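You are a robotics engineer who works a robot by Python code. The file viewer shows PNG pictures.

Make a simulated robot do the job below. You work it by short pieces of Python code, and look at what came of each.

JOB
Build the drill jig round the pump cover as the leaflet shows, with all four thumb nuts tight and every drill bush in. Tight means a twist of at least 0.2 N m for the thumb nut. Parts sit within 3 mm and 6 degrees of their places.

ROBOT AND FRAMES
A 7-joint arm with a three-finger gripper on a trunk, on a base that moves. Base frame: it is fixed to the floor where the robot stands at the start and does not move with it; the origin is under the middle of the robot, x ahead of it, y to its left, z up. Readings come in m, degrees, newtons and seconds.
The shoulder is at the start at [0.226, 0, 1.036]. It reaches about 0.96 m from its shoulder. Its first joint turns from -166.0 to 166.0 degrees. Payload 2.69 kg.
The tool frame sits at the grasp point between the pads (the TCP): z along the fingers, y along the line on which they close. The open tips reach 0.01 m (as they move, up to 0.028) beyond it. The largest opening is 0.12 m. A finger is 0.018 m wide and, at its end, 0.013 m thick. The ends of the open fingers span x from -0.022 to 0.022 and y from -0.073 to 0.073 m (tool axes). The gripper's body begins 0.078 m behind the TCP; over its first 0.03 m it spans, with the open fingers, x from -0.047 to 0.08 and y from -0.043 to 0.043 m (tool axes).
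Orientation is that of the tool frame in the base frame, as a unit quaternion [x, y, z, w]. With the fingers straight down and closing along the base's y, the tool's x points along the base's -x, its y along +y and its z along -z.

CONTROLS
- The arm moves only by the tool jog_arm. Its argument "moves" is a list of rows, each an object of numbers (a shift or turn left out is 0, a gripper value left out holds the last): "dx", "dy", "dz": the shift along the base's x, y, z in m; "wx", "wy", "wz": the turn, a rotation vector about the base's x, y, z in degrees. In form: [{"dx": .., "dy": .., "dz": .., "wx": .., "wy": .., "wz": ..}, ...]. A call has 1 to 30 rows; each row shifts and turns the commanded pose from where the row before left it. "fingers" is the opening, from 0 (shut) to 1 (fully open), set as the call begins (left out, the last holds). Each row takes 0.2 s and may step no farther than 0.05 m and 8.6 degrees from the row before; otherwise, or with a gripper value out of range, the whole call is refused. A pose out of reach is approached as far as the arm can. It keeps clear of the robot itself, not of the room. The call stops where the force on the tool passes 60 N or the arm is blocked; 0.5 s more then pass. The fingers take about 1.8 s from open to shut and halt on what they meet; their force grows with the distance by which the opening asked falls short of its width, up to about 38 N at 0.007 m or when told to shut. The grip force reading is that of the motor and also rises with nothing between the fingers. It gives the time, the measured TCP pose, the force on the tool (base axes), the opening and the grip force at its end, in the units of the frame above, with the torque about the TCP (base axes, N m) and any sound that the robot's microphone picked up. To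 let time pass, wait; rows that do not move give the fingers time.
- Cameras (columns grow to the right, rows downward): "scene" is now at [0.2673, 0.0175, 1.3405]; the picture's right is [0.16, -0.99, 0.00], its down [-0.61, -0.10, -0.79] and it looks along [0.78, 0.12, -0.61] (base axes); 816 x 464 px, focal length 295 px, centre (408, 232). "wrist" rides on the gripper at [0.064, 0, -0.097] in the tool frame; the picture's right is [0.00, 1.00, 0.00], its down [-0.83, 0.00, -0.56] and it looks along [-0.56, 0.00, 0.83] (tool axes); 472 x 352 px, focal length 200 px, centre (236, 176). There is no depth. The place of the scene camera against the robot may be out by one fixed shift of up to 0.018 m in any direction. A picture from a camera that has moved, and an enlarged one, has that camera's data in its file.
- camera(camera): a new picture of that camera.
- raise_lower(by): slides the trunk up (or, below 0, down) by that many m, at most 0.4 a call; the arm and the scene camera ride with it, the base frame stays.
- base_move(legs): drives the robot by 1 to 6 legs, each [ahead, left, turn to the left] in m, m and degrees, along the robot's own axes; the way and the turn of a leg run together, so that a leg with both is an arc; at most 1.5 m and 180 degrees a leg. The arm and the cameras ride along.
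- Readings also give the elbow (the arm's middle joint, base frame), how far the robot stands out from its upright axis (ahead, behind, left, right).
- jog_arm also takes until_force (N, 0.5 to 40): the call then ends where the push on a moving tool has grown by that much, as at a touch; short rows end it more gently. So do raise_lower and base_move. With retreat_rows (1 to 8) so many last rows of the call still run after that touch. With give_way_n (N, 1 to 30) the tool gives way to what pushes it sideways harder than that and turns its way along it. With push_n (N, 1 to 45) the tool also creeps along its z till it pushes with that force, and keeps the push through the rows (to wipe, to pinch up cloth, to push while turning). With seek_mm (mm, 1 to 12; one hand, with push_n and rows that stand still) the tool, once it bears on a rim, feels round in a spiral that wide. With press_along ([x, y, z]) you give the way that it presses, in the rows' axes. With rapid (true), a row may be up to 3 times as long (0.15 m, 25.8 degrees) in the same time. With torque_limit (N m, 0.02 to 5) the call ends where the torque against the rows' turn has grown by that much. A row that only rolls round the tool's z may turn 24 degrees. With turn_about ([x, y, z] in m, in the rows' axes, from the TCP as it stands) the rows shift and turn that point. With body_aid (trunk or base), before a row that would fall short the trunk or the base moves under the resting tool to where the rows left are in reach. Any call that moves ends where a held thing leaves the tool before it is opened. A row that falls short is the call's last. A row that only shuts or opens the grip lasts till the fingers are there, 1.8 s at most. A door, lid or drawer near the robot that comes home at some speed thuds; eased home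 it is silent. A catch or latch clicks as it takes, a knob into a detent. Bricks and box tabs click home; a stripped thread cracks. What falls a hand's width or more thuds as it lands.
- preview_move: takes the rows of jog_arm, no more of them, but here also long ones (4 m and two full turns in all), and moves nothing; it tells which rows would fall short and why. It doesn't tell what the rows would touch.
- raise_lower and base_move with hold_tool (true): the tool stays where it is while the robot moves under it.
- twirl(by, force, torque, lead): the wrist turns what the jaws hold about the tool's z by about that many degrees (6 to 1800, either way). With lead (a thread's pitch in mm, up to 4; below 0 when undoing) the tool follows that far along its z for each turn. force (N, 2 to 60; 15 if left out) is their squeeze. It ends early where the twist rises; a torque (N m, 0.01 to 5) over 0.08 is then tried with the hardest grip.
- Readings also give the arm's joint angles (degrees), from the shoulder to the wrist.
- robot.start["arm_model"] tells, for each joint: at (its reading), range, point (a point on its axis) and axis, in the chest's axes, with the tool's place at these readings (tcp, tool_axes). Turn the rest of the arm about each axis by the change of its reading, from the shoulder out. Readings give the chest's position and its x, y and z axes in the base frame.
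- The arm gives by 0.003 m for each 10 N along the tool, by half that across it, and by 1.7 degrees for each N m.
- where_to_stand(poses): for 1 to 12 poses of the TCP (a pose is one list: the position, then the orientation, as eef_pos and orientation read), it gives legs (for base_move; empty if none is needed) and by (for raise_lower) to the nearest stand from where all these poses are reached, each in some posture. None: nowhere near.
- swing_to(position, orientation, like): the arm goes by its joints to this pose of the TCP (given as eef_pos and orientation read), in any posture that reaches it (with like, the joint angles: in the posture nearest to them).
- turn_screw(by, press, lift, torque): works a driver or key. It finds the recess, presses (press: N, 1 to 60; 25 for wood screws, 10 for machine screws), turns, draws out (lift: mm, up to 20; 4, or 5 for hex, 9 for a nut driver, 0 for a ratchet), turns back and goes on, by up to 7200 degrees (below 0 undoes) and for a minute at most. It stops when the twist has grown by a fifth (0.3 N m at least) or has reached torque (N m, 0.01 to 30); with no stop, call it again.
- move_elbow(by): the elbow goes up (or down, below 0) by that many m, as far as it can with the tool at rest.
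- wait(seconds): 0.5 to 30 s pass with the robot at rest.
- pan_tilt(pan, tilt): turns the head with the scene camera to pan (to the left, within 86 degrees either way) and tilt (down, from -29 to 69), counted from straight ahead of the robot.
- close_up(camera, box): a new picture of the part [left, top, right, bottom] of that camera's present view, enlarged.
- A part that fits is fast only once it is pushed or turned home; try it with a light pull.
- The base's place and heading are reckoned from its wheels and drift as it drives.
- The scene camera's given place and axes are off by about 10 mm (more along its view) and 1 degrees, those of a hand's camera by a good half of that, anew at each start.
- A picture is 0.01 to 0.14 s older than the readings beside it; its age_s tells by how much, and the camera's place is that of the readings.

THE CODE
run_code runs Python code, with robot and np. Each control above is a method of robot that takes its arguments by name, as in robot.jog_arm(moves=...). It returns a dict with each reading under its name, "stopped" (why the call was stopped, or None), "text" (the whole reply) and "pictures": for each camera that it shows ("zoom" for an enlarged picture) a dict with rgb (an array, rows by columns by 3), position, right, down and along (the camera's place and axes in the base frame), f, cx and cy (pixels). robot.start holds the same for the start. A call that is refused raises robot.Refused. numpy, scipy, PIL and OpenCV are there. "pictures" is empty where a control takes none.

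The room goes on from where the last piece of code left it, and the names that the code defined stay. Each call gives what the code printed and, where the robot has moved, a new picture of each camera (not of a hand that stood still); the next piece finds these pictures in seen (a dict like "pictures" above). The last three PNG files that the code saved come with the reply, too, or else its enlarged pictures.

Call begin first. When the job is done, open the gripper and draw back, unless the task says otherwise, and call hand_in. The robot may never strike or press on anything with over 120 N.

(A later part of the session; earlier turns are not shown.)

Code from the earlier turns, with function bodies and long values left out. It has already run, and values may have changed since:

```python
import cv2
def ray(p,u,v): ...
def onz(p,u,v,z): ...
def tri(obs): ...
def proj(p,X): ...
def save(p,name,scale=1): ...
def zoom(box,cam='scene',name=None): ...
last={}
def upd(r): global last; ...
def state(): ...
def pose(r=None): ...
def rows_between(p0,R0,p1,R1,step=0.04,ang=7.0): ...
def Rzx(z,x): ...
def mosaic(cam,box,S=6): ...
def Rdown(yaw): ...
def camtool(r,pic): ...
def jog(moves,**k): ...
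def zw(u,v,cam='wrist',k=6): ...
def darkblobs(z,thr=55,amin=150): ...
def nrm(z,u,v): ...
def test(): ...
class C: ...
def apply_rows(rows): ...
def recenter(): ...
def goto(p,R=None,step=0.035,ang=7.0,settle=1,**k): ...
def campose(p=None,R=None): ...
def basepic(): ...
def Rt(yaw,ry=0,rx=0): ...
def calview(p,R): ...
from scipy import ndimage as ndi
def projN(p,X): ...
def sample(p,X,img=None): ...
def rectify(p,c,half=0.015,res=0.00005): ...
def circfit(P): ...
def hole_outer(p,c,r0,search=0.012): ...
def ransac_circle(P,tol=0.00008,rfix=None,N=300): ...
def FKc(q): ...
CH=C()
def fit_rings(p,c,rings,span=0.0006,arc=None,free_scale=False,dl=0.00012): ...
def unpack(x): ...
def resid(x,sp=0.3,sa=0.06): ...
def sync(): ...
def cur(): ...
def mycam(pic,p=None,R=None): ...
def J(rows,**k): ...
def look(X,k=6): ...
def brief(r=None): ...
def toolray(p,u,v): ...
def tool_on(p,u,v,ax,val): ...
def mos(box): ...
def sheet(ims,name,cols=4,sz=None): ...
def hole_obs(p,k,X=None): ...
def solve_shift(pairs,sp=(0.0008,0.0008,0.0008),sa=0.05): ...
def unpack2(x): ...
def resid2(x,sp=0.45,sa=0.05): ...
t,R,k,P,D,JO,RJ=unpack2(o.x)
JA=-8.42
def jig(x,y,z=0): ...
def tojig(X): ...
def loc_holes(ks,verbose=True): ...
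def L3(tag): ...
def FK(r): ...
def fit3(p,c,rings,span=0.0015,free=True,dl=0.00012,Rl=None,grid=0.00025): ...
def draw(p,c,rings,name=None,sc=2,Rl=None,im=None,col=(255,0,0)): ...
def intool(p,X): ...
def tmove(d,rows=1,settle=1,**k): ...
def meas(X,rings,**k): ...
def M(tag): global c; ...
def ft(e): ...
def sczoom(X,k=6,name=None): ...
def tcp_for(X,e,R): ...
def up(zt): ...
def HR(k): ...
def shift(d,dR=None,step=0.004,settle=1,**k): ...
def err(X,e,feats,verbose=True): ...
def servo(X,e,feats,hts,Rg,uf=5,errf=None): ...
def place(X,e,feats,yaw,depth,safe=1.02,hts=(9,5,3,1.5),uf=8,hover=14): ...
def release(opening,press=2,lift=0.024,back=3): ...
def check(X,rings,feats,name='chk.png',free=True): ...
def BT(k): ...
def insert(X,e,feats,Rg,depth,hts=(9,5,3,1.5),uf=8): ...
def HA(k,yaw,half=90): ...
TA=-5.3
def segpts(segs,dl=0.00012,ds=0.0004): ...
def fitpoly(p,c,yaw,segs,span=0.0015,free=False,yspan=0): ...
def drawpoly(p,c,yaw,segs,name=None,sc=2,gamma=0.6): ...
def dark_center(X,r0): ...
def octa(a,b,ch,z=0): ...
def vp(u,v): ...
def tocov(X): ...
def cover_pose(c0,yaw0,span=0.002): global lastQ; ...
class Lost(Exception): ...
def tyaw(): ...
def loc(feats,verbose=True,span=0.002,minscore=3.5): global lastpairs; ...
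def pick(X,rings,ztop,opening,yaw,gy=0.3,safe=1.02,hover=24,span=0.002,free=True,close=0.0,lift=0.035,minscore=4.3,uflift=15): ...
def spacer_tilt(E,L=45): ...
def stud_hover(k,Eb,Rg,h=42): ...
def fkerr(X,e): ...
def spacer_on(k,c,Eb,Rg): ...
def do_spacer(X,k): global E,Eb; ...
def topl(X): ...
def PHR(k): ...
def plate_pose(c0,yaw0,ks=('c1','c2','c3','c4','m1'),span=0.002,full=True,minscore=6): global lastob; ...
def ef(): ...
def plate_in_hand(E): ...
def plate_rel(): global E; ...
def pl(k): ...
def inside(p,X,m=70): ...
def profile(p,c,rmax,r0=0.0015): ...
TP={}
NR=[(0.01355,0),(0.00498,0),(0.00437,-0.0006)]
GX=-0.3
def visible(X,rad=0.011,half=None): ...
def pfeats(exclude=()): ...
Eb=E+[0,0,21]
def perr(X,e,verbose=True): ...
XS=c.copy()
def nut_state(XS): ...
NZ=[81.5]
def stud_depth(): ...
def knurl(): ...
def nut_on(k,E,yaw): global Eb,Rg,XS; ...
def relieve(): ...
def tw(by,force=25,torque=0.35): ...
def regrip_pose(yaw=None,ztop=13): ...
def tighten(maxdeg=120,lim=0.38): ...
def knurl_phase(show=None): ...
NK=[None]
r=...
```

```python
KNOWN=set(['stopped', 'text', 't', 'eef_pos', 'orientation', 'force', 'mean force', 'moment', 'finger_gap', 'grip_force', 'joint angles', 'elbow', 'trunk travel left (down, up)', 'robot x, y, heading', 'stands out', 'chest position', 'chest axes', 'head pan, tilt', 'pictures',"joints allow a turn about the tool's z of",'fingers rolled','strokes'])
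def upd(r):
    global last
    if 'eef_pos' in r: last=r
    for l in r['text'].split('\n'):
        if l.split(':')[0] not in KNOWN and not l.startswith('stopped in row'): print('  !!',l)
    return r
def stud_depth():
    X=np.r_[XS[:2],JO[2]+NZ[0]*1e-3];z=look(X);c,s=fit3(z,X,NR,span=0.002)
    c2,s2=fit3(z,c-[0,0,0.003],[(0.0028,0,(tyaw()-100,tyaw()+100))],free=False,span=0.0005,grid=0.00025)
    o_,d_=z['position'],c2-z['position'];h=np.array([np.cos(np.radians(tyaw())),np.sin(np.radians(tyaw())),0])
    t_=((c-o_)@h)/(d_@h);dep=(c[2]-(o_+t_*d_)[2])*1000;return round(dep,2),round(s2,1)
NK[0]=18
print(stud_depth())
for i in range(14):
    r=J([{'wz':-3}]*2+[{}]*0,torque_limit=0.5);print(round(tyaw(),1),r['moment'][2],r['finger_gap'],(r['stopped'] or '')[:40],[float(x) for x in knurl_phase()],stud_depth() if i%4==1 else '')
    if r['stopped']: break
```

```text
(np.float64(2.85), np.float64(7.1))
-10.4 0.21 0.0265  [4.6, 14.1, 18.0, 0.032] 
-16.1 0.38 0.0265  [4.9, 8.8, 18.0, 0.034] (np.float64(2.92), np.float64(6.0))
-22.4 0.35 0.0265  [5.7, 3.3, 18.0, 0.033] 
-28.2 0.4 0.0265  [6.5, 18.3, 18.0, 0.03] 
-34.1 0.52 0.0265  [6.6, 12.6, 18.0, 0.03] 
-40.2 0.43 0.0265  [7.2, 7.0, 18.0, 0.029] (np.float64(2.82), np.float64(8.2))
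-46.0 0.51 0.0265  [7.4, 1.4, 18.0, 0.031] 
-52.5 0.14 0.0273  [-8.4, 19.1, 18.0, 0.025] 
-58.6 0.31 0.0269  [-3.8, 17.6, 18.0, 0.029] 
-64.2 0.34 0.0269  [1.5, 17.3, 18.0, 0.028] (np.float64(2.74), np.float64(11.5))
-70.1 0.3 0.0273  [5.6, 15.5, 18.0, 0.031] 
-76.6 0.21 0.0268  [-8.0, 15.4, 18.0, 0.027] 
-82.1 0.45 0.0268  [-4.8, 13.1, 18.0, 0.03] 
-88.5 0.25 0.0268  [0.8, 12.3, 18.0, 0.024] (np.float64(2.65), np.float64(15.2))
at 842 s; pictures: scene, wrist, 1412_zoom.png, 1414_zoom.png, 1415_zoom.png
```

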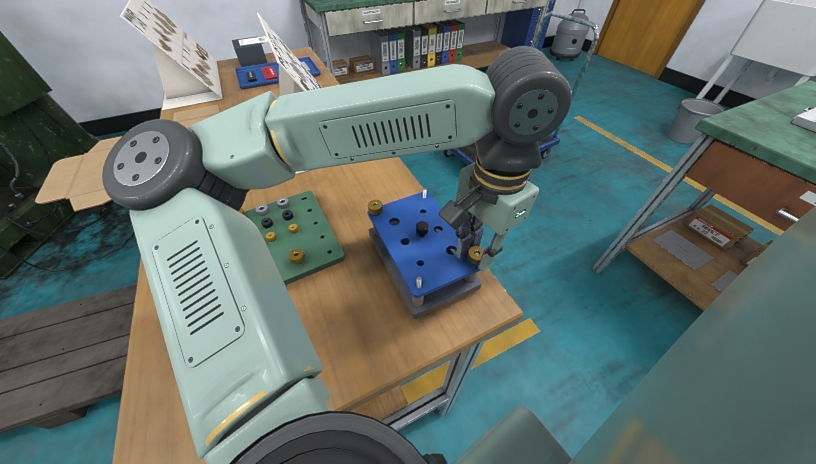

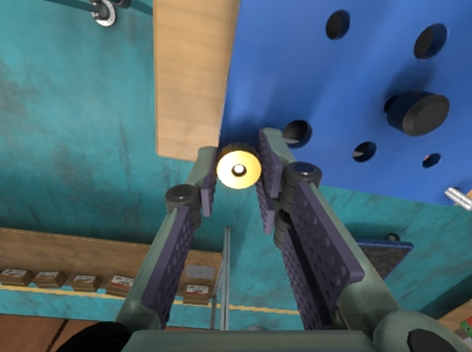

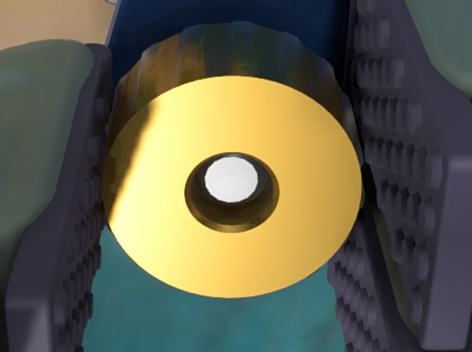

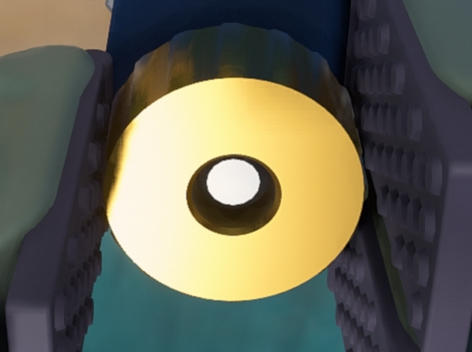

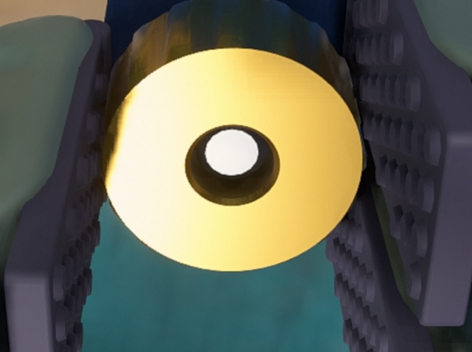

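```python
NK[0]=15
def let_go():
    J([{}],fingers=42/120);J([{'dz':0.008}]*4+[{}],until_force=8);print(brief())
let_go()
up(1.04)
goto([0.72,0.03,1.04],Rt(-30),settle=0)
E=pick(TP['n1']+[0,0,0.001],NR,13,38,TA,gy=0.0,safe=1.03,hover=26,lift=0.045,minscore=3.8)
up(1.04)
goto([0.80,0.02,1.04],Rt(45),settle=0)
```

```text
t=845.2 fk=[ 611.9  -85.6 1000.8] rd=[ 612.3  -85.7 1001.8] ypr=[-89.12   0.12  -0.02] F=[-0.3, 0.0, 0.1] M=[0.04, 0.04, 0.01] gap=0.0415 gf=0.1 stop=None
   pick err [-0.4  -1.03 28.33] score 5.1 X [835.7 149.5 884.9]
   pick err [-0.81 -0.74 15.96] score 5.4 X [835.5 149.6 885.3]
   pick err [0.04 0.7  7.6 ] score 5.6 X [835.5 150.  885.1]
   pick err [ 0.11 -0.05  0.51] score 6.2 X [836.1 149.8 885.5]
closed t=855.7 fk=[835.6 149.6 899.2] rd=[837.2 150.3 899.5] ypr=[-5.37 -0.15  0.26] F=[-0.14, -0.04, 0.04] M=[-0.01, 0.01, 0.02] gap=0.0268 gf=37.8 stop=None
t=857.0 fk=[835.2 150.  910.9] rd=[836.4 150.  913. ] ypr=[-5.43 -0.1   0.1 ] F=[-0.1, -0.1, -0.4] M=[0.0, -0.01, 0.01] gap=0.0268 gf=37.8 stop=None
t=858.0 fk=[834.9 149.9 943.9] rd=[835.4 149.7 945.6] ypr=[-5.39 -0.06  0.24] F=[-0.7, -0.9, -0.4] M=[0.02, -0.01, 0.01] gap=0.0268 gf=37.9 stop=None
in hand [-0.0971  0.2682 13.6453] 5.202662467956543
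at 861 s; pictures: scene, wrist, inhand.png
```

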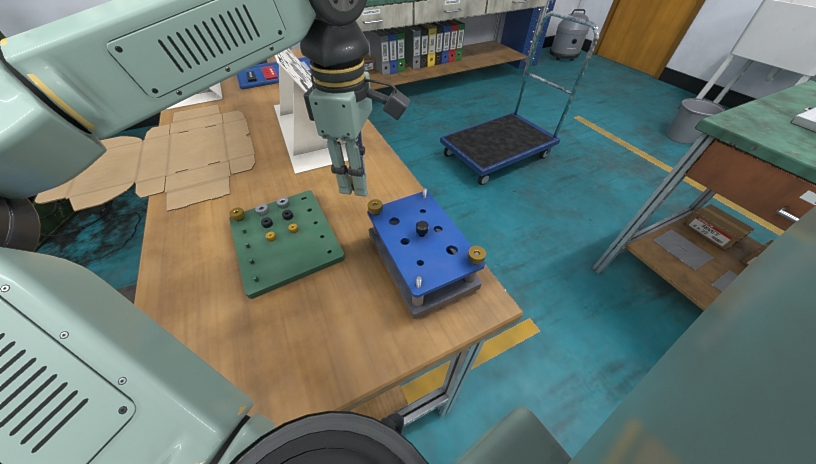

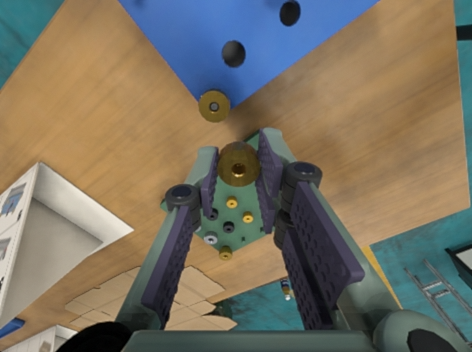

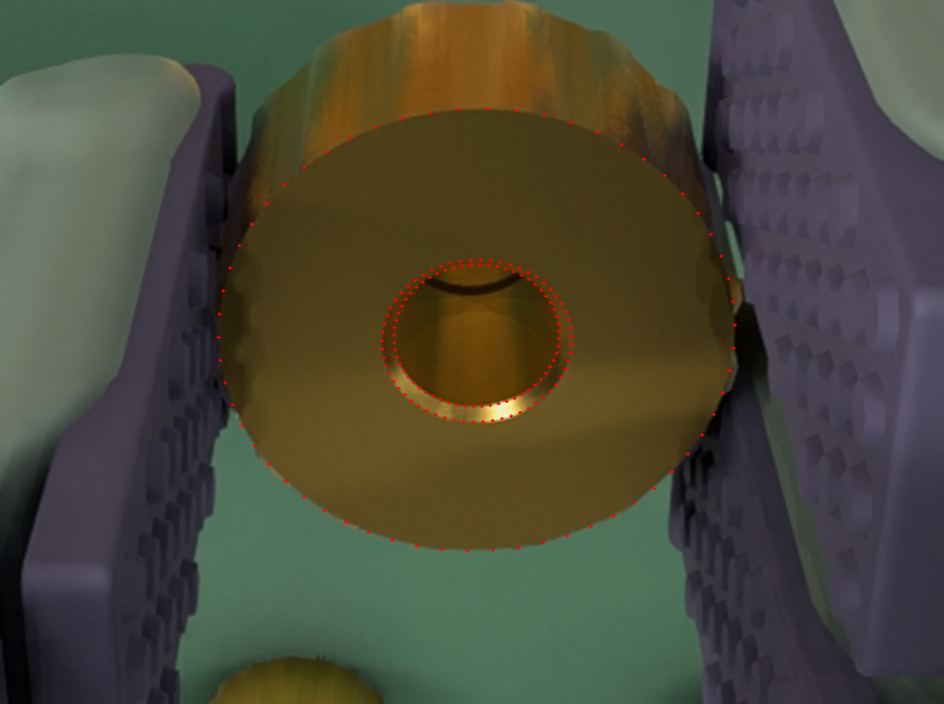

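```python
_=nut_on('C',E,JA+90);print(stud_depth())
```

```text
t=863.6 fk=[ 785.  -112.5 1032.2] rd=[ 786.2 -113.  1033.8] ypr=[81.38  0.44 -0.05] F=[-0.09, -0.36, -0.73] M=[-0.01, 0.03, 0.03] gap=0.0268 gf=38.2 stop=None [-10.2, 114.7, 76.8, 96.5, 63.6, 98.7, 7.8]
[array([-52.,  30.,  56.]), array([ -0., -33.,  56.]), array([-52., -30.,  56.])]
   loc [ 0.05 -0.02  1.57] [0.01 0.01 0.03] rms 0.12 [5.8, 6.4, 6.2]
stud [ 88.1941 -52.5378  74.    ] 4.747975826263428
   loc [ 0.05 -0.02  1.57] [0.01 0.01 0.03] rms 0.12 [5.9, 6.2, 6.0]
   part-target (mm) [-1.11 -0.11 44.87] ypr [81.4   0.43 -0.04]
   loc [ 0.28 -0.24  1.36] [0.02 0.01 0.07] rms 0.2 [6.1, 6.5, 6.0]
   part-target (mm) [ 1.1  -1.78 22.58] ypr [81.91 -0.3   0.2 ]
   loc [-0.01  0.02  1.46] [-0.    0.01  0.01] rms 0.08 [6.2, 6.7, 6.1]
   part-target (mm) [ 0.35  1.32 12.04] ypr [81.38  0.16  0.43]
   loc [-0.43 -0.59  1.4 ] [-0.01  0.01 -0.01] rms 0.14 [6.3, 6.6, 5.8]
   part-target (mm) [0.23 0.7  6.35] ypr [81.48 -0.02  0.09]
   loc [-0.23 -0.43  1.06] [-0.01  0.01  0.01] rms 0.13 [6.4, 6.5, 6.0]
   part-target (mm) [0.31 0.42 3.03] ypr [81.43  0.01 -0.  ]
t=872.0 fk=[ 786.4 -112.   974.1] rd=[ 787.  -112.8  975.6] ypr=[81.5  -0.03  0.04] F=[0.7, 0.8, -1.8] M=[0.05, 0.01, 0.0] gap=0.0268 gf=37.8 stop=stopped in row 18: the force on the tool changed by as much as was asked; the commanded pose now lies on the row's line, as far along as the tool got
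   loc [-0.05 -0.19  0.79] [0.01 0.02 0.  ] rms 0.18 [6.4, 7.3, 6.0]
   part-target (mm) [  0.1    0.17 -12.87] ypr [81.46  0.02 -0.06]
t=873.2 fk=[ 786.4 -112.   974.1] rd=[ 787.6 -112.9  976.5] ypr=[81.4  -0.03  0.04] F=[-0.11, 0.57, -0.63] M=[-0.03, 0.01, 0.01] gap=0.0268 gf=38.0 stop=None
t=877.1 fk=[ 785.5 -112.9  973.7] rd=[ 785.3 -112.8  974.9] ypr=[-71.41   0.16   0.08] F=[0.69, 2.96, -3.02] M=[-0.02, 0.01, 0.07] gap=0.0268 gf=37.3 stop=None 155.8
nut top [ 88.28 -52.57  81.49] gap to plate 4.49 score 7.5 in tool [ 0.11  0.21 13.62] tcp-stud [-0.1  -0.26] nf 2
(np.float64(3.4), np.float64(2.9))
at 877 s; pictures: scene, wrist, stud.png, nut.png
```

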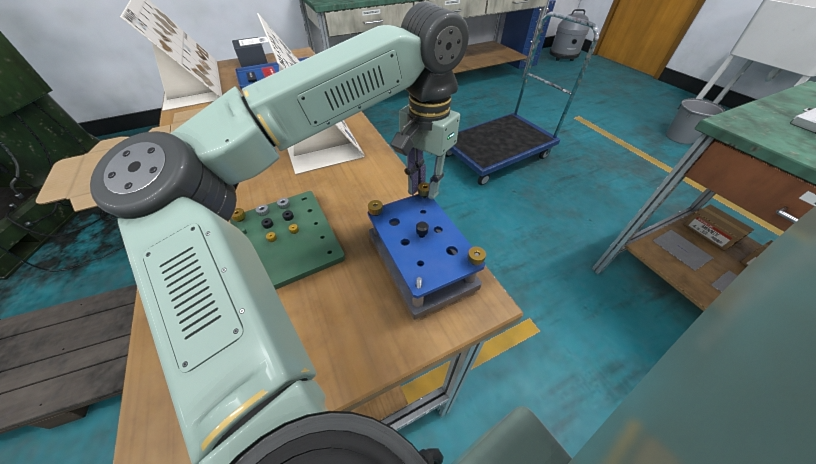

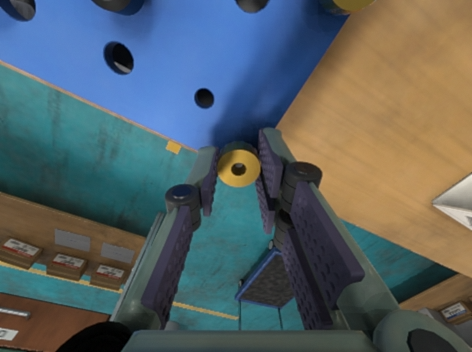

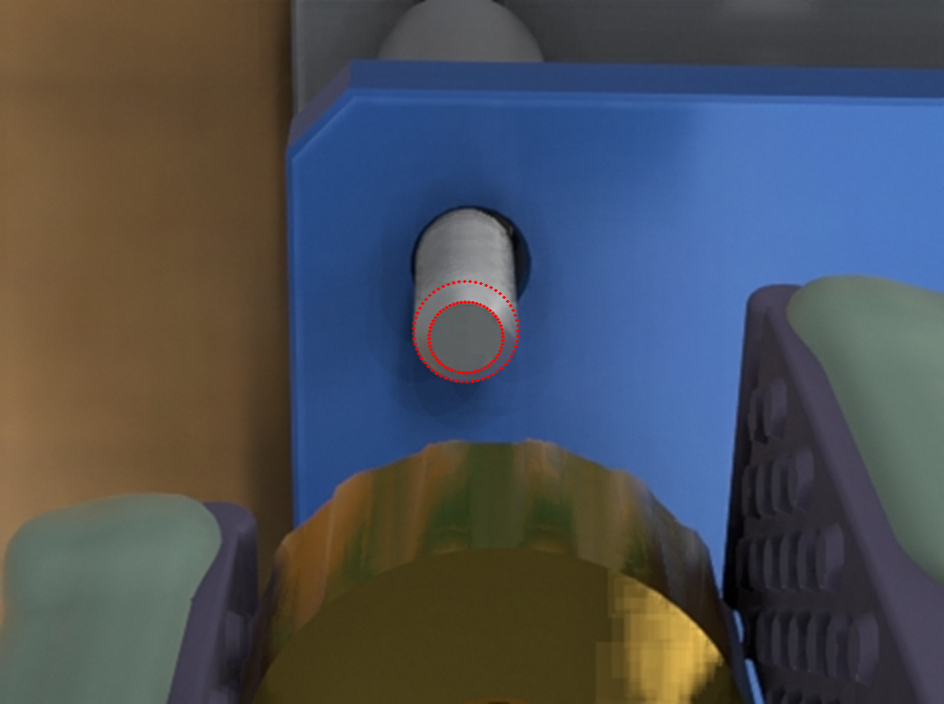

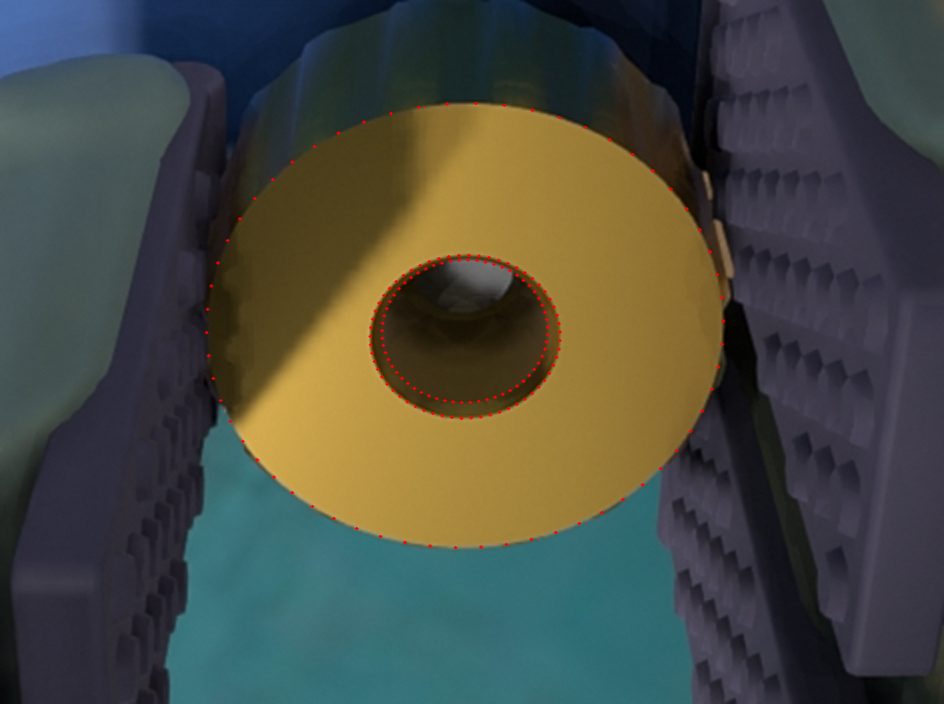

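```python
def recentre(ztop=13):
    e=np.array([-0.1,0.2,ztop]);st={'X':np.r_[XS[:2],JO[2]+NZ[0]*1e-3]}
    for i in range(3):
        z=look(st['X']);c,s=fit3(z,st['X'],NR,span=0.002)
        if s<3.8: raise Lost('nut fit')
        st['X']=c;p,R=cur();d=p+R.apply(e*1e-3)-c;dR=Rt(tyaw())*R.inv()
        if np.linalg.norm(d[:2])<0.0006 and abs(d[2])<0.0012 and dR.magnitude()<np.radians(0.4): break
        if i<2: shift(-d*0.85,dR if dR.magnitude()>np.radians(0.25) else None)
    print('   centred',np.round(d*1000,2),round(s,1))
def stroke(deg=288,lim=0.4,rate=12):
    J([{}],fingers=41/120)
    back=last['joint angles'][6]-(156-deg)
    if back>5:
        n=int(np.ceil(back/22));J([{'wz':back/n}]*n+[{}]*2)
    recentre()
    J([{}],fingers=0.0);y0=last['joint angles'][6]
    n=int(min(28,(158-y0)/rate))
    r=J([{'wz':-rate,'dz':-0.00125*rate/360}]*n+[{}],torque_limit=lim)
    print(f"stroke {r['joint angles'][6]-y0:.0f}",brief(),r['joint angles'][5],r['elbow'][2])
    NZ[0]-=1.25*(r['joint angles'][6]-y0)/360
    nut_state(XS)
    return r
for i in range(5):
    r=stroke()
    if r['stopped'] or NZ[0]<77.6: break
```

```text
centred [-0.02  0.73  0.47] 9.5
stroke 273 t=890.5 fk=[ 785.5 -112.   972.3] rd=[ 787.1 -112.5  974. ] ypr=[-60.07   0.1   -0.14] F=[-3.0, 0.4, -0.6] M=[-0.02, -0.01, 0.05] gap=0.0268 gf=38.4 stop=None 100.8 1.1319
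nut top [ 88.29 -52.62  80.45] gap to plate 3.45 score 6.3 in tool [-0.15  0.46 13.28] tcp-stud [-0.35 -0.2 ] nf 2
   centred [-0.19  0.16  1.07] 9.8
stroke 273 t=900.6 fk=[ 786.2 -111.7  972.3] rd=[ 787.  -111.8  973.1] ypr=[-58.58   0.01  -0.11] F=[-2.5, -2.0, -3.4] M=[-0.02, -0.03, 0.02] gap=0.0274 gf=37.7 stop=None 101.1 1.1318
nut top [ 88.37 -52.5   79.45] gap to plate 2.45 score 6.1 in tool [ 0.19  0.24 13.89] tcp-stud [ 0.1  -0.26] nf 2
   centred [ 0.25  0.06 -0.38] 10.1
stroke 274 t=913.6 fk=[ 785.4 -111.3  970.8] rd=[ 785.4 -111.3  971.4] ypr=[-59.21   0.21   0.01] F=[-0.9, 0.8, 0.1] M=[0.04, -0.01, -0.02] gap=0.0265 gf=37.5 stop=None 100.2 1.1339
nut top [ 88.3  -52.6   78.58] gap to plate 1.58 score 6.2 in tool [-0.44  0.13 12.47] tcp-stud [-0.22  0.2 ] nf 2
   centred [-0.13 -0.53  0.31] 10.2
stroke 285 t=924.3 fk=[ 785.6 -111.6  968.5] rd=[ 786.2 -110.8  969.9] ypr=[-70.83   0.21   0.01] F=[-2.7, 3.3, -0.2] M=[-0.02, 0.02, 0.01] gap=0.0267 gf=37.5 stop=None 102.6 1.1182
nut top [ 88.31 -52.58  77.59] gap to plate 0.59 score 7.7 in tool [-0.54  0.35 12.28] tcp-stud [-0.38  0.3 ] nf 2
at 924 s; pictures: scene, wrist, nut.png
```

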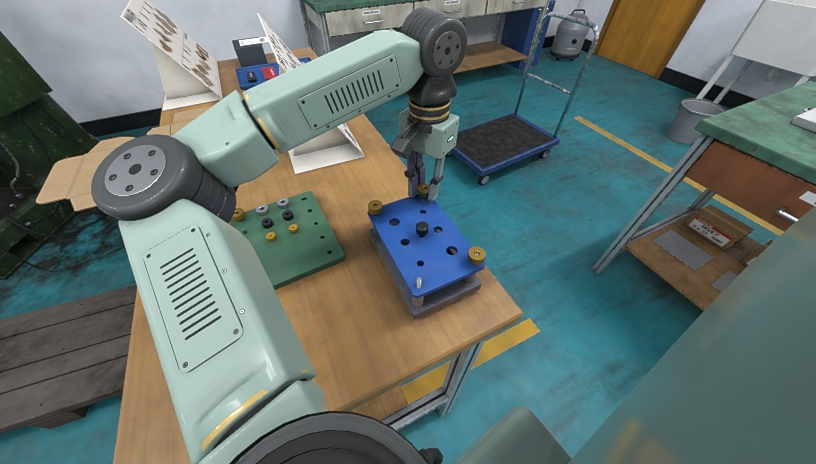

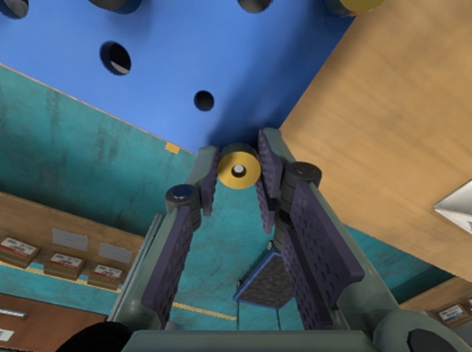

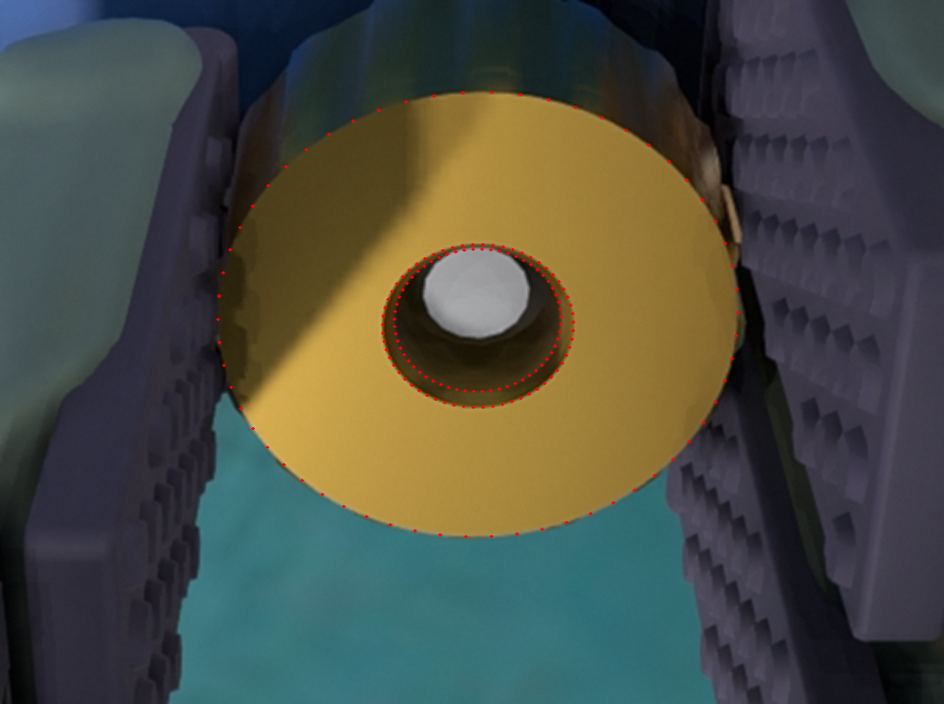

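```python
def final_tighten(goal=0.4,deg=288):
    J([{}],fingers=41/120)
    back=last['joint angles'][6]-(156-deg)
    if back>5:
        n=int(np.ceil(back/22));J([{'wz':back/n}]*n+[{}]*2)
    recentre();J([{}],fingers=0.0);j0=last['joint angles'][6];log=[];big=0;since=None
    while last['joint angles'][6]<150:
        st_=7 if since is None else 3.5
        r=J([{'wz':-st_,'dz':-0.00125*st_/360*(since is None)}]*2,torque_limit=0.55);m=r['moment'][2];a=r['joint angles'][6]-j0;log.append((round(a),m))
        if m>0.12 and since is None: since=a
        if m>=goal: big+=1
        if big>=2 or r['stopped'] or (since is not None and a-since>150): break
    print(log,r['stopped']);print(brief());nut_state(XS);print('stud depth',stud_depth())
    return max(m for a,m in log)
peak=final_tighten();print(peak)
```

```text
centred [-0.31 -0.47  0.74] 9.7
[(13, 0.0), (27, 0.02), (40, 0.02), (54, 0.02), (68, 0.03), (82, 0.05), (96, -0.03), (109, 0.02), (124, 0.05), (137, 0.03), (152, -0.04), (166, 0.05), (179, 0.01), (193, 0.04), (207, 0.08), (221, 0.11), (236, 0.14), (242, 0.19), (249, 0.22), (256, 0.22), (263, 0.29), (269, 0.28), (277, 0.22), (284, 0.25)] None
t=948.9 fk=[ 785.3 -112.   968.8] rd=[ 786.8 -112.5  969.2] ypr=[-70.01  -0.08  -0.13] F=[-1.2, 0.4, -0.1] M=[0.03, 0.01, 0.25] gap=0.027 gf=37.4 stop=None
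nut top [ 88.27 -52.59  76.82] gap to plate -0.18 score 7.8 in tool [-0.13  0.42 13.3 ] tcp-stud [-0.35 -0.06] nf 2
stud depth (np.float64(2.64), np.float64(12.4))
0.29
at 949 s; pictures: scene, wrist, nut.png
```

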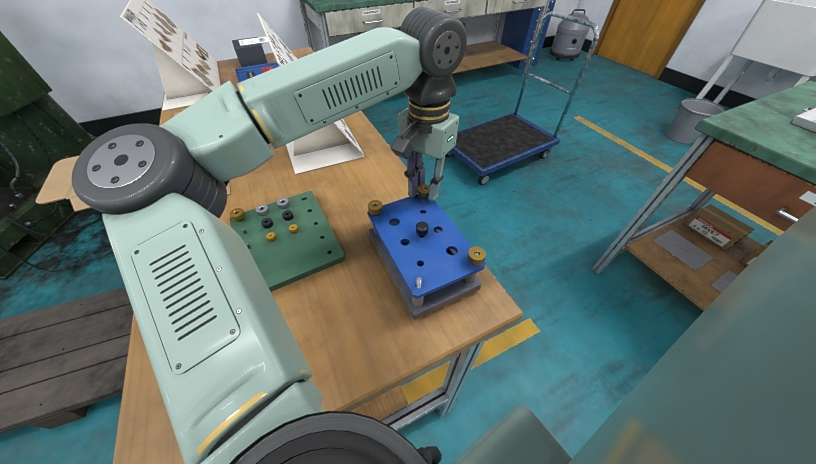

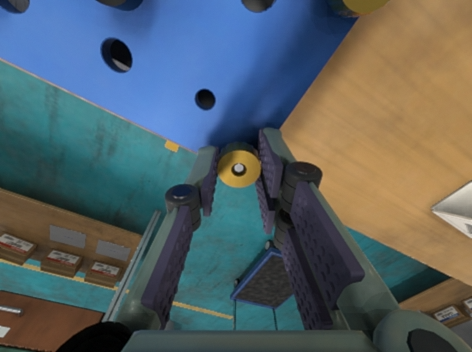

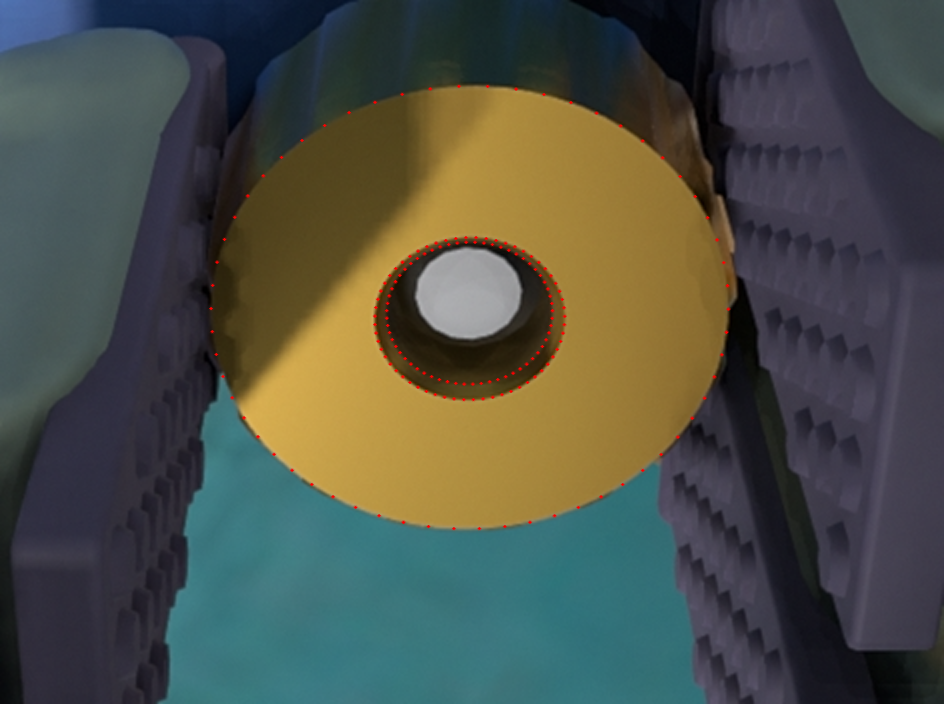

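```python
peak=final_tighten(deg=150);print(peak)
```

```text
centred [0.25 0.44 0.51] 6.7
[(13, 0.3), (20, 0.16), (26, 0.25), (33, 0.25), (40, 0.37), (46, 0.44), (53, 0.42)] None
t=959.1 fk=[ 785.3 -112.5  967.9] rd=[ 786.7 -112.9  969. ] ypr=[23.71  0.1  -0.06] F=[-2.5, -2.0, -2.1] M=[0.01, 0.0, 0.42] gap=0.0269 gf=38.2 stop=None
nut top [ 88.36 -52.4   76.61] gap to plate -0.39 score 6.0 in tool [-0.22  0.24 12.83] tcp-stud [ 0.09 -0.17] nf 2
stud depth (np.float64(2.7), np.float64(7.6))
0.44
at 959 s; pictures: scene, wrist, nut.png
```

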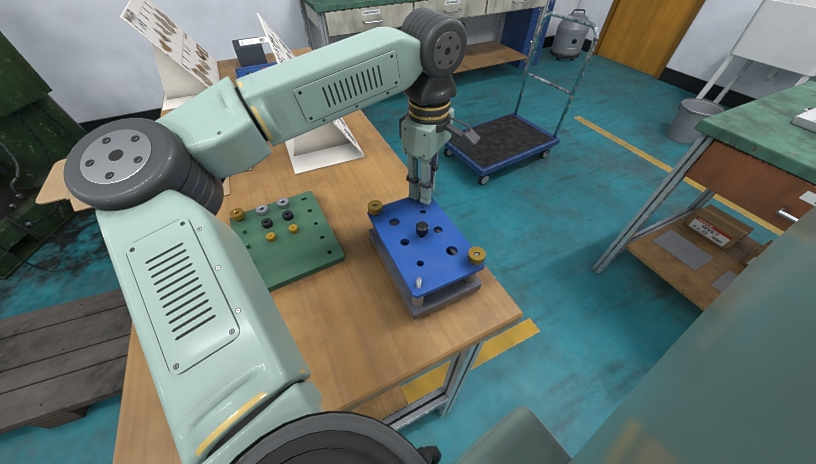

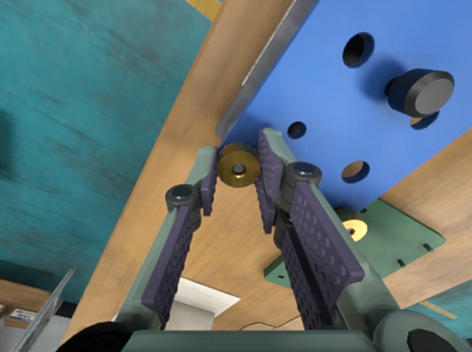

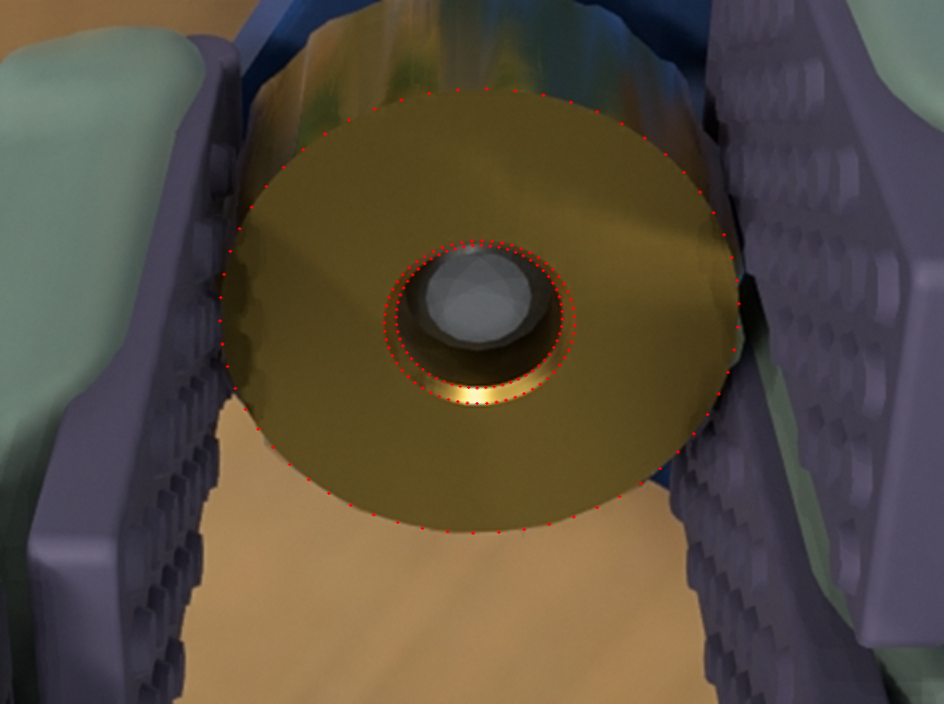

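```python
let_go()
up(1.04)
r=upd(robot.move_elbow(by=0.03));sync()
E=pick(TP['n4']+[0,0,0.0],NR,13,38,85,gy=0.0,safe=1.03,hover=26,lift=0.045,minscore=3.8)
up(1.04)
goto([0.76,0.10,1.04],Rt(130),settle=0)
_=nut_on('B',E,JA+180)
```

```text
t=962.1 fk=[ 786.2 -111.3 1000.6] rd=[ 787.2 -110.6 1002.3] ypr=[23.32  0.03  0.01] F=[0.2, -0.4, 0.0] M=[0.04, 0.0, 0.01] gap=0.0417 gf=0.0 stop=None
   pick err [-1.68 -0.79 24.41] score 9.2 X [1017.6  215.2  885.1]
   pick err [-0.59  0.15 14.87] score 9.6 X [1017.7  215.   885.6]
   pick err [0.53 0.62 8.37] score 9.7 X [1017.4  214.   885.7]
   pick err [-0.33 -0.35  1.04] score 9.7 X [1017.8  214.8  885.9]
closed t=972.6 fk=[1017.5  214.2  900. ] rd=[1018.3  214.5  900.3] ypr=[85.15  0.09  0.24] F=[-0.11, 0.02, 0.17] M=[0.02, -0.01, 0.02] gap=0.0273 gf=38.0 stop=None
t=973.8 fk=[1017.2  214.   911.4] rd=[1016.9  214.   913.4] ypr=[85.04  0.12  0.25] F=[0.7, 0.7, -0.5] M=[-0.02, -0.03, 0.0] gap=0.0273 gf=38.1 stop=None
t=975.0 fk=[1017.1  213.6  944.3] rd=[1017.8  213.5  944.6] ypr=[85.08  0.07  0.23] F=[-0.2, -0.1, -0.9] M=[0.01, -0.01, 0.0] gap=0.0273 gf=37.7 stop=None
in hand [-0.9167  0.3761 14.1241] 9.499258995056152
t=980.8 fk=[ 628.    17.4 1032.6] rd=[ 629.6   16.6 1033.5] ypr=[171.54   0.2   -0.05] F=[-0.12, 0.15, -1.45] M=[-0.05, 0.01, -0.02] gap=0.0273 gf=38.5 stop=None [-31.4, 114.3, 55.5, 131.4, 49.3, 96.7, -101.1]
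[array([-52.,  30.,  56.]), array([-0., 33., 56.]), array([-52., -30.,  56.])]
   loc [-0.02 -0.64  1.99] [-0.01  0.    0.05] rms 0.17 [6.2, 5.3, 6.7]
stud [-87.8913  51.3314  74.    ] 4.713260650634766
   loc [-0.02 -0.64  1.99] [-0.01  0.    0.05] rms 0.17 [5.9, 5.5, 6.9]
   part-target (mm) [ 0.17  0.51 45.2 ] ypr [171.59   0.19  -0.04]
   loc [ 0.38 -0.43  2.02] [-0.   -0.    0.05] rms 0.22 [6.6, 7.2]
   part-target (mm) [-0.16  0.33 22.4 ] ypr [171.49   0.18  -0.03]
   loc [-0.06 -0.78  1.99] [-0.01 -0.    0.01] rms 0.05 [6.6, 7.2]
   part-target (mm) [-0.86 -0.74 12.59] ypr [171.54   0.2   -0.03]
   loc [-0.16 -0.54  2.13] [-0.   -0.    0.04] rms 0.18 [6.6, 6.5]
   part-target (mm) [-0.16  0.48  6.02] ypr [171.51  -0.2   -0.27]
   loc [-0.23 -1.04  2.32] [-0.01  0.   -0.02] rms 0.1 [6.9, 6.8]
Traceback (most recent call last):
  File "code97", line 14, in <lambda>
    d=servo(None,Eb,None,[22,12,6,2.5],Rg,errf=lambda:perr(XS,Eb))
                                                      ~~~~^^^^^^^
  File "code91", line 6, in perr
    return err(X,e,F,verbose)
  File "code39", line 20, in err
    p,R=loc(feats,verbose);d=p+R.apply(np.array(e)*1e-3)-X
        ~~~^^^^^^^^^^^^^^^
  File "code67", line 16, in loc
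    if e_>4 or np.linalg.norm(dp)>0.0025: raise Lost(f'bad loc {dp} {e_}')
                                          ^^^^^^^^^^^^^^^^^^^^^^^^^^^^^^^^
Lost: bad loc [-0.0002 -0.001   0.0023] 0.10376015132712287
at 985 s; pictures: scene, wrist, inhand.png, stud.png
```

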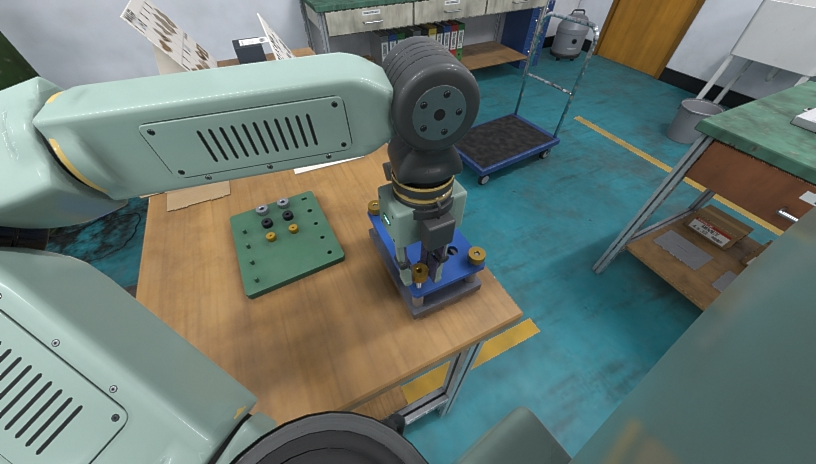

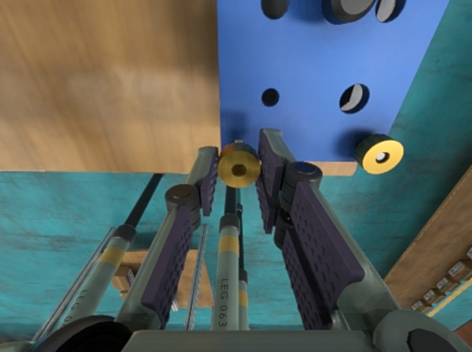

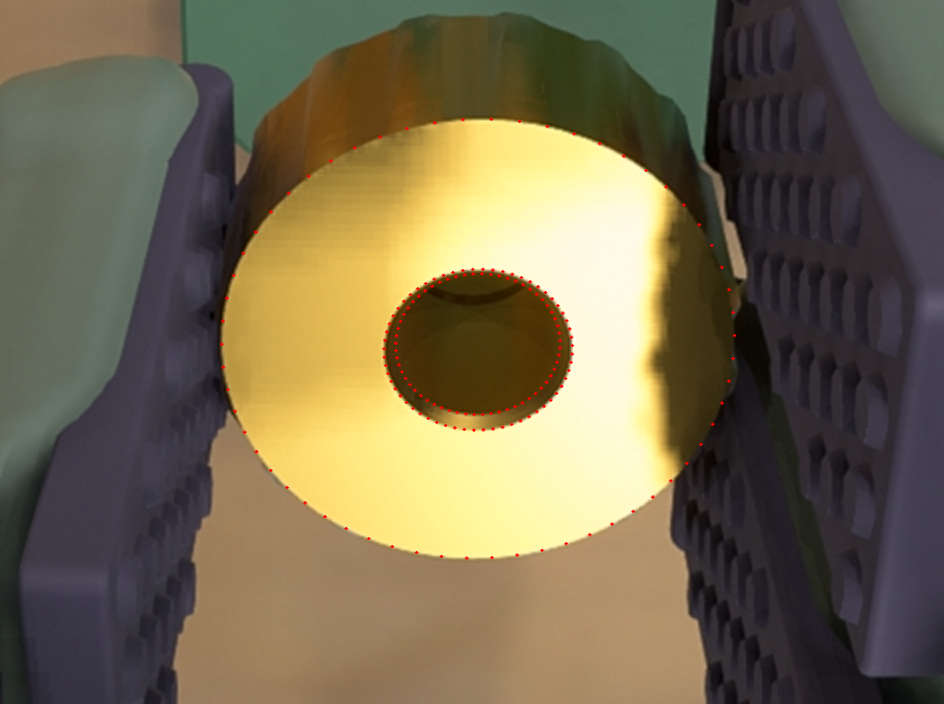

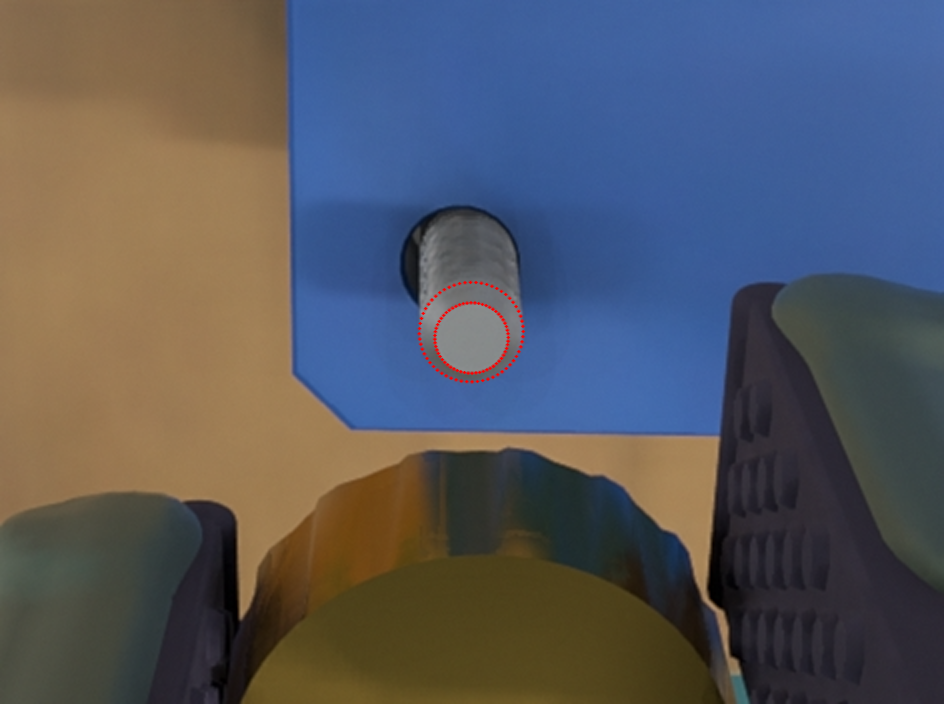

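```python
import inspect
print(CH.__dict__ if hasattr(CH,'__dict__') else CH)
print(brief());print({k:v for k,v in last.items() if k not in('pictures','text')})
print(TP, XS, Eb, GX)
```

```text
{'p': array([0.3342, 0.2153, 1.036 ]), 'R': Rotation.from_matrix(array([[ 1.    , -0.0092,  0.    ],
                            [ 0.0092,  1.    ,  0.    ],
                            [ 0.    ,  0.    ,  1.    ]]))}
t=984.8 fk=[628.1  17.7 988.9] rd=[628.1  17.4 990. ] ypr=[171.6   -0.34  -0.31] F=[0.1, -0.8, -0.5] M=[-0.02, 0.0, -0.01] gap=0.0273 gf=37.5 stop=None
{'stopped': None, 't': 984.8, 'eef_pos': [0.6281, 0.0174, 0.99], 'orientation': [0.997, -0.074, -0.003, -0.002], 'force': [0.1, -0.8, -0.5], 'moment': [-0.02, 0.0, -0.01], 'finger_gap': 0.0273, 'grip_force': 37.5, 'joint angles': [-31.5, 112.5, 61.2, 135.8, 53.7, 92.3, -101.9], 'elbow': [0.7245, 0.3622, 1.1921], "joints allow a turn about the tool's z of": [290.0, -70.0], 'trunk travel left (down, up)': [-0.616, -0.002], 'robot x, y, heading': [0.2076, 0.2124, 0.7], 'stands out': [0.597, 0.306, 0.306, 0.306], 'chest position': [0.3341, 0.2161, 1.0384], 'chest axes': [[1.0, 0.0092, -0.0001], [-0.0092, 1.0, 0.0], [0.0001, 0.0, 1.0]], 'head pan, tilt': [-35.0, 48.1]}
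{'n1': array([0.8352, 0.15  , 0.8865]), 'n2': array([0.8318, 0.197 , 0.8864]), 'n3': array([0.8799, 0.1654, 0.8863]), 'y1': array([0.9159, 0.1298, 0.8774]), 'y2': array([0.9203, 0.1757, 0.8773]), 'k1': array([0.9616, 0.1263, 0.8773]), 'k2': array([0.9643, 0.1707, 0.8773]), 'g1': array([1.0055, 0.1213, 0.8775]), 'g2': array([1.0099, 0.1671, 0.8775]), 'n4': array([1.0172, 0.2151, 0.8865])} [0.6269 0.016  0.9543] [-0.9167  0.3761 35.1241] -0.3
at 985 s; pictures: none, as the robot has not moved
```

```python
CH.p[2]=1.039
state();print(brief())
d,_=perr(XS,Eb)
z,c,e2,s=meas(ft(Eb-[0,0,21]),NR);print('nut in hand',e2,s)
_=draw(z,c,NR,'inhand.png')
save(robot.camera(camera='wrist')['pictures']['wrist'],'w.png')
_=sczoom(XS,name='sc.png')
```

```text
t=985.3 fk=[628.   17.5 990.9] rd=[628.2  17.3 990.2] ypr=[171.56  -0.28  -0.24] F=[-0.14, 0.28, -1.04] M=[0.01, -0.01, 0.01] gap=0.0273 gf=37.9 stop=None
   loc [-0.09 -0.86  0.41] [-0. -0. -0.] rms 0.02 [6.8, 7.9]
   part-target (mm) [-0.11  0.58  1.92] ypr [171.56  -0.28  -0.24]
nut in hand [-0.7293  0.3786 13.9158] 6.330368518829346
at 985 s; pictures: scene, wrist, inhand.png, w.png, sc.png
```

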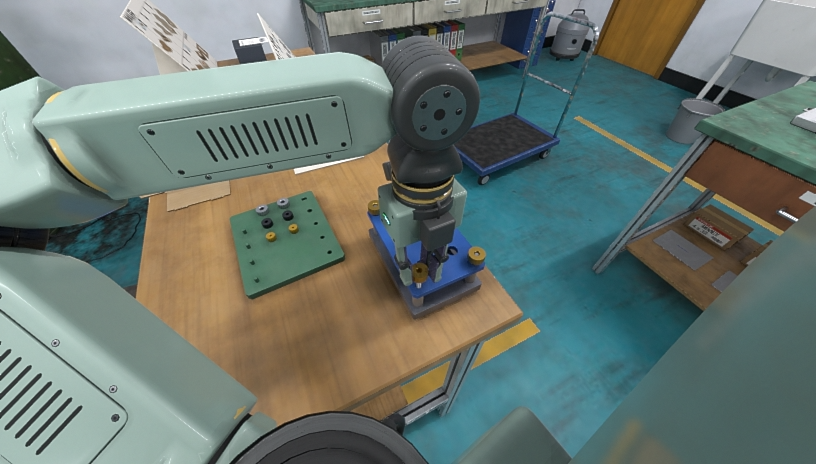

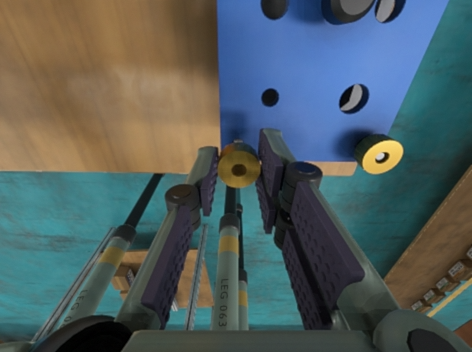

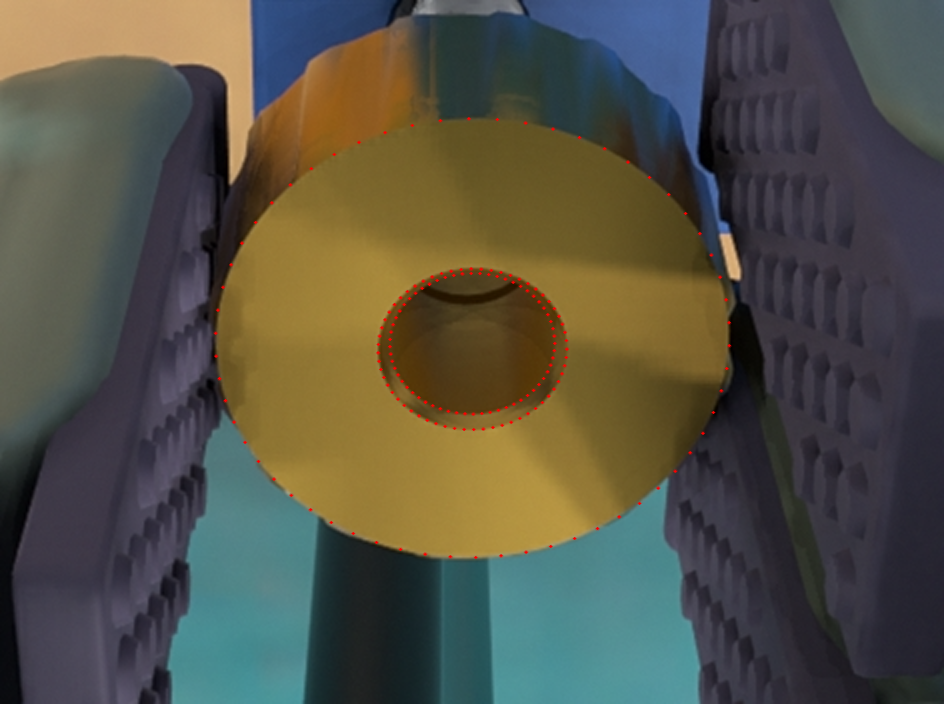

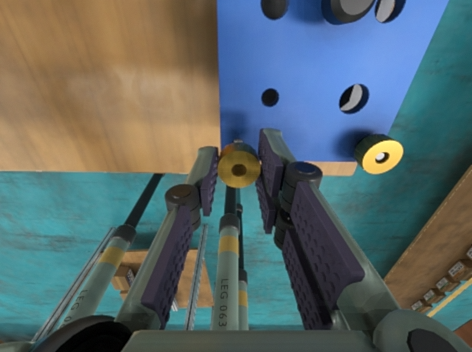

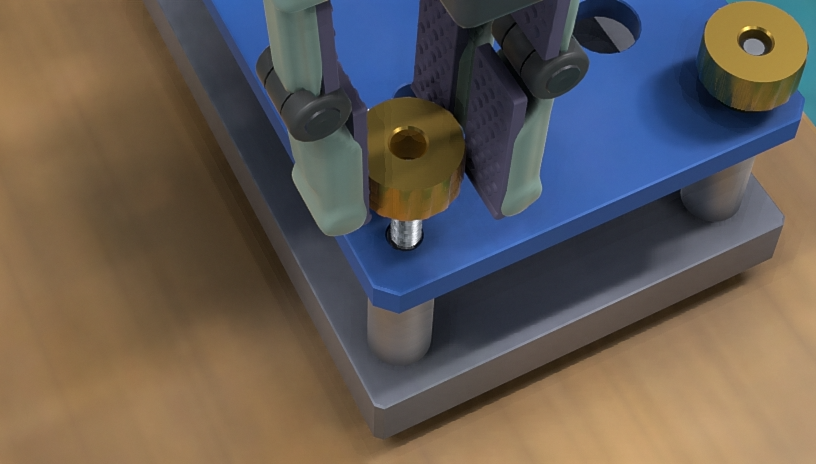

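```python
d,_=perr(XS,Eb)
shift(-d*np.array([0.7,0.7,0]))
d,_=perr(XS,Eb)
r=J([{'dz':-0.001}]*22,until_force=4);print(brief());state();d,_=perr(XS,Eb)
_=sczoom(XS,name='sc.png')
```

```text
loc [-0.09 -0.86  0.41] [-0.01 -0.   -0.01] rms 0.02 [6.6, 7.9]
   part-target (mm) [-0.1   0.58  1.92] ypr [171.56  -0.28  -0.24]
   loc [-0.31 -0.54  0.35] [-0.01  0.   -0.02] rms 0.1 [6.5, 8.0]
   part-target (mm) [-0.56 -0.27  2.7 ] ypr [171.59  -0.33  -0.21]
t=989.9 fk=[628.1  16.7 976.6] rd=[628.9  16.9 976.8] ypr=[171.57  -0.27  -0.17] F=[0.2, -0.1, -3.4] M=[-0.05, 0.0, 0.0] gap=0.0273 gf=38.2 stop=stopped in row 18: the force on the tool changed by as much as was asked; the commanded pose now lies on the row's line, as far along as the tool got
   loc [ 0.31 -0.48 -0.28] [ 0.   -0.    0.02] rms 0.08 [6.6, 7.4]
   part-target (mm) [ -0.1    0.01 -12.62] ypr [171.55  -0.31  -0.12]
at 990 s; pictures: scene, wrist, sc.png
```

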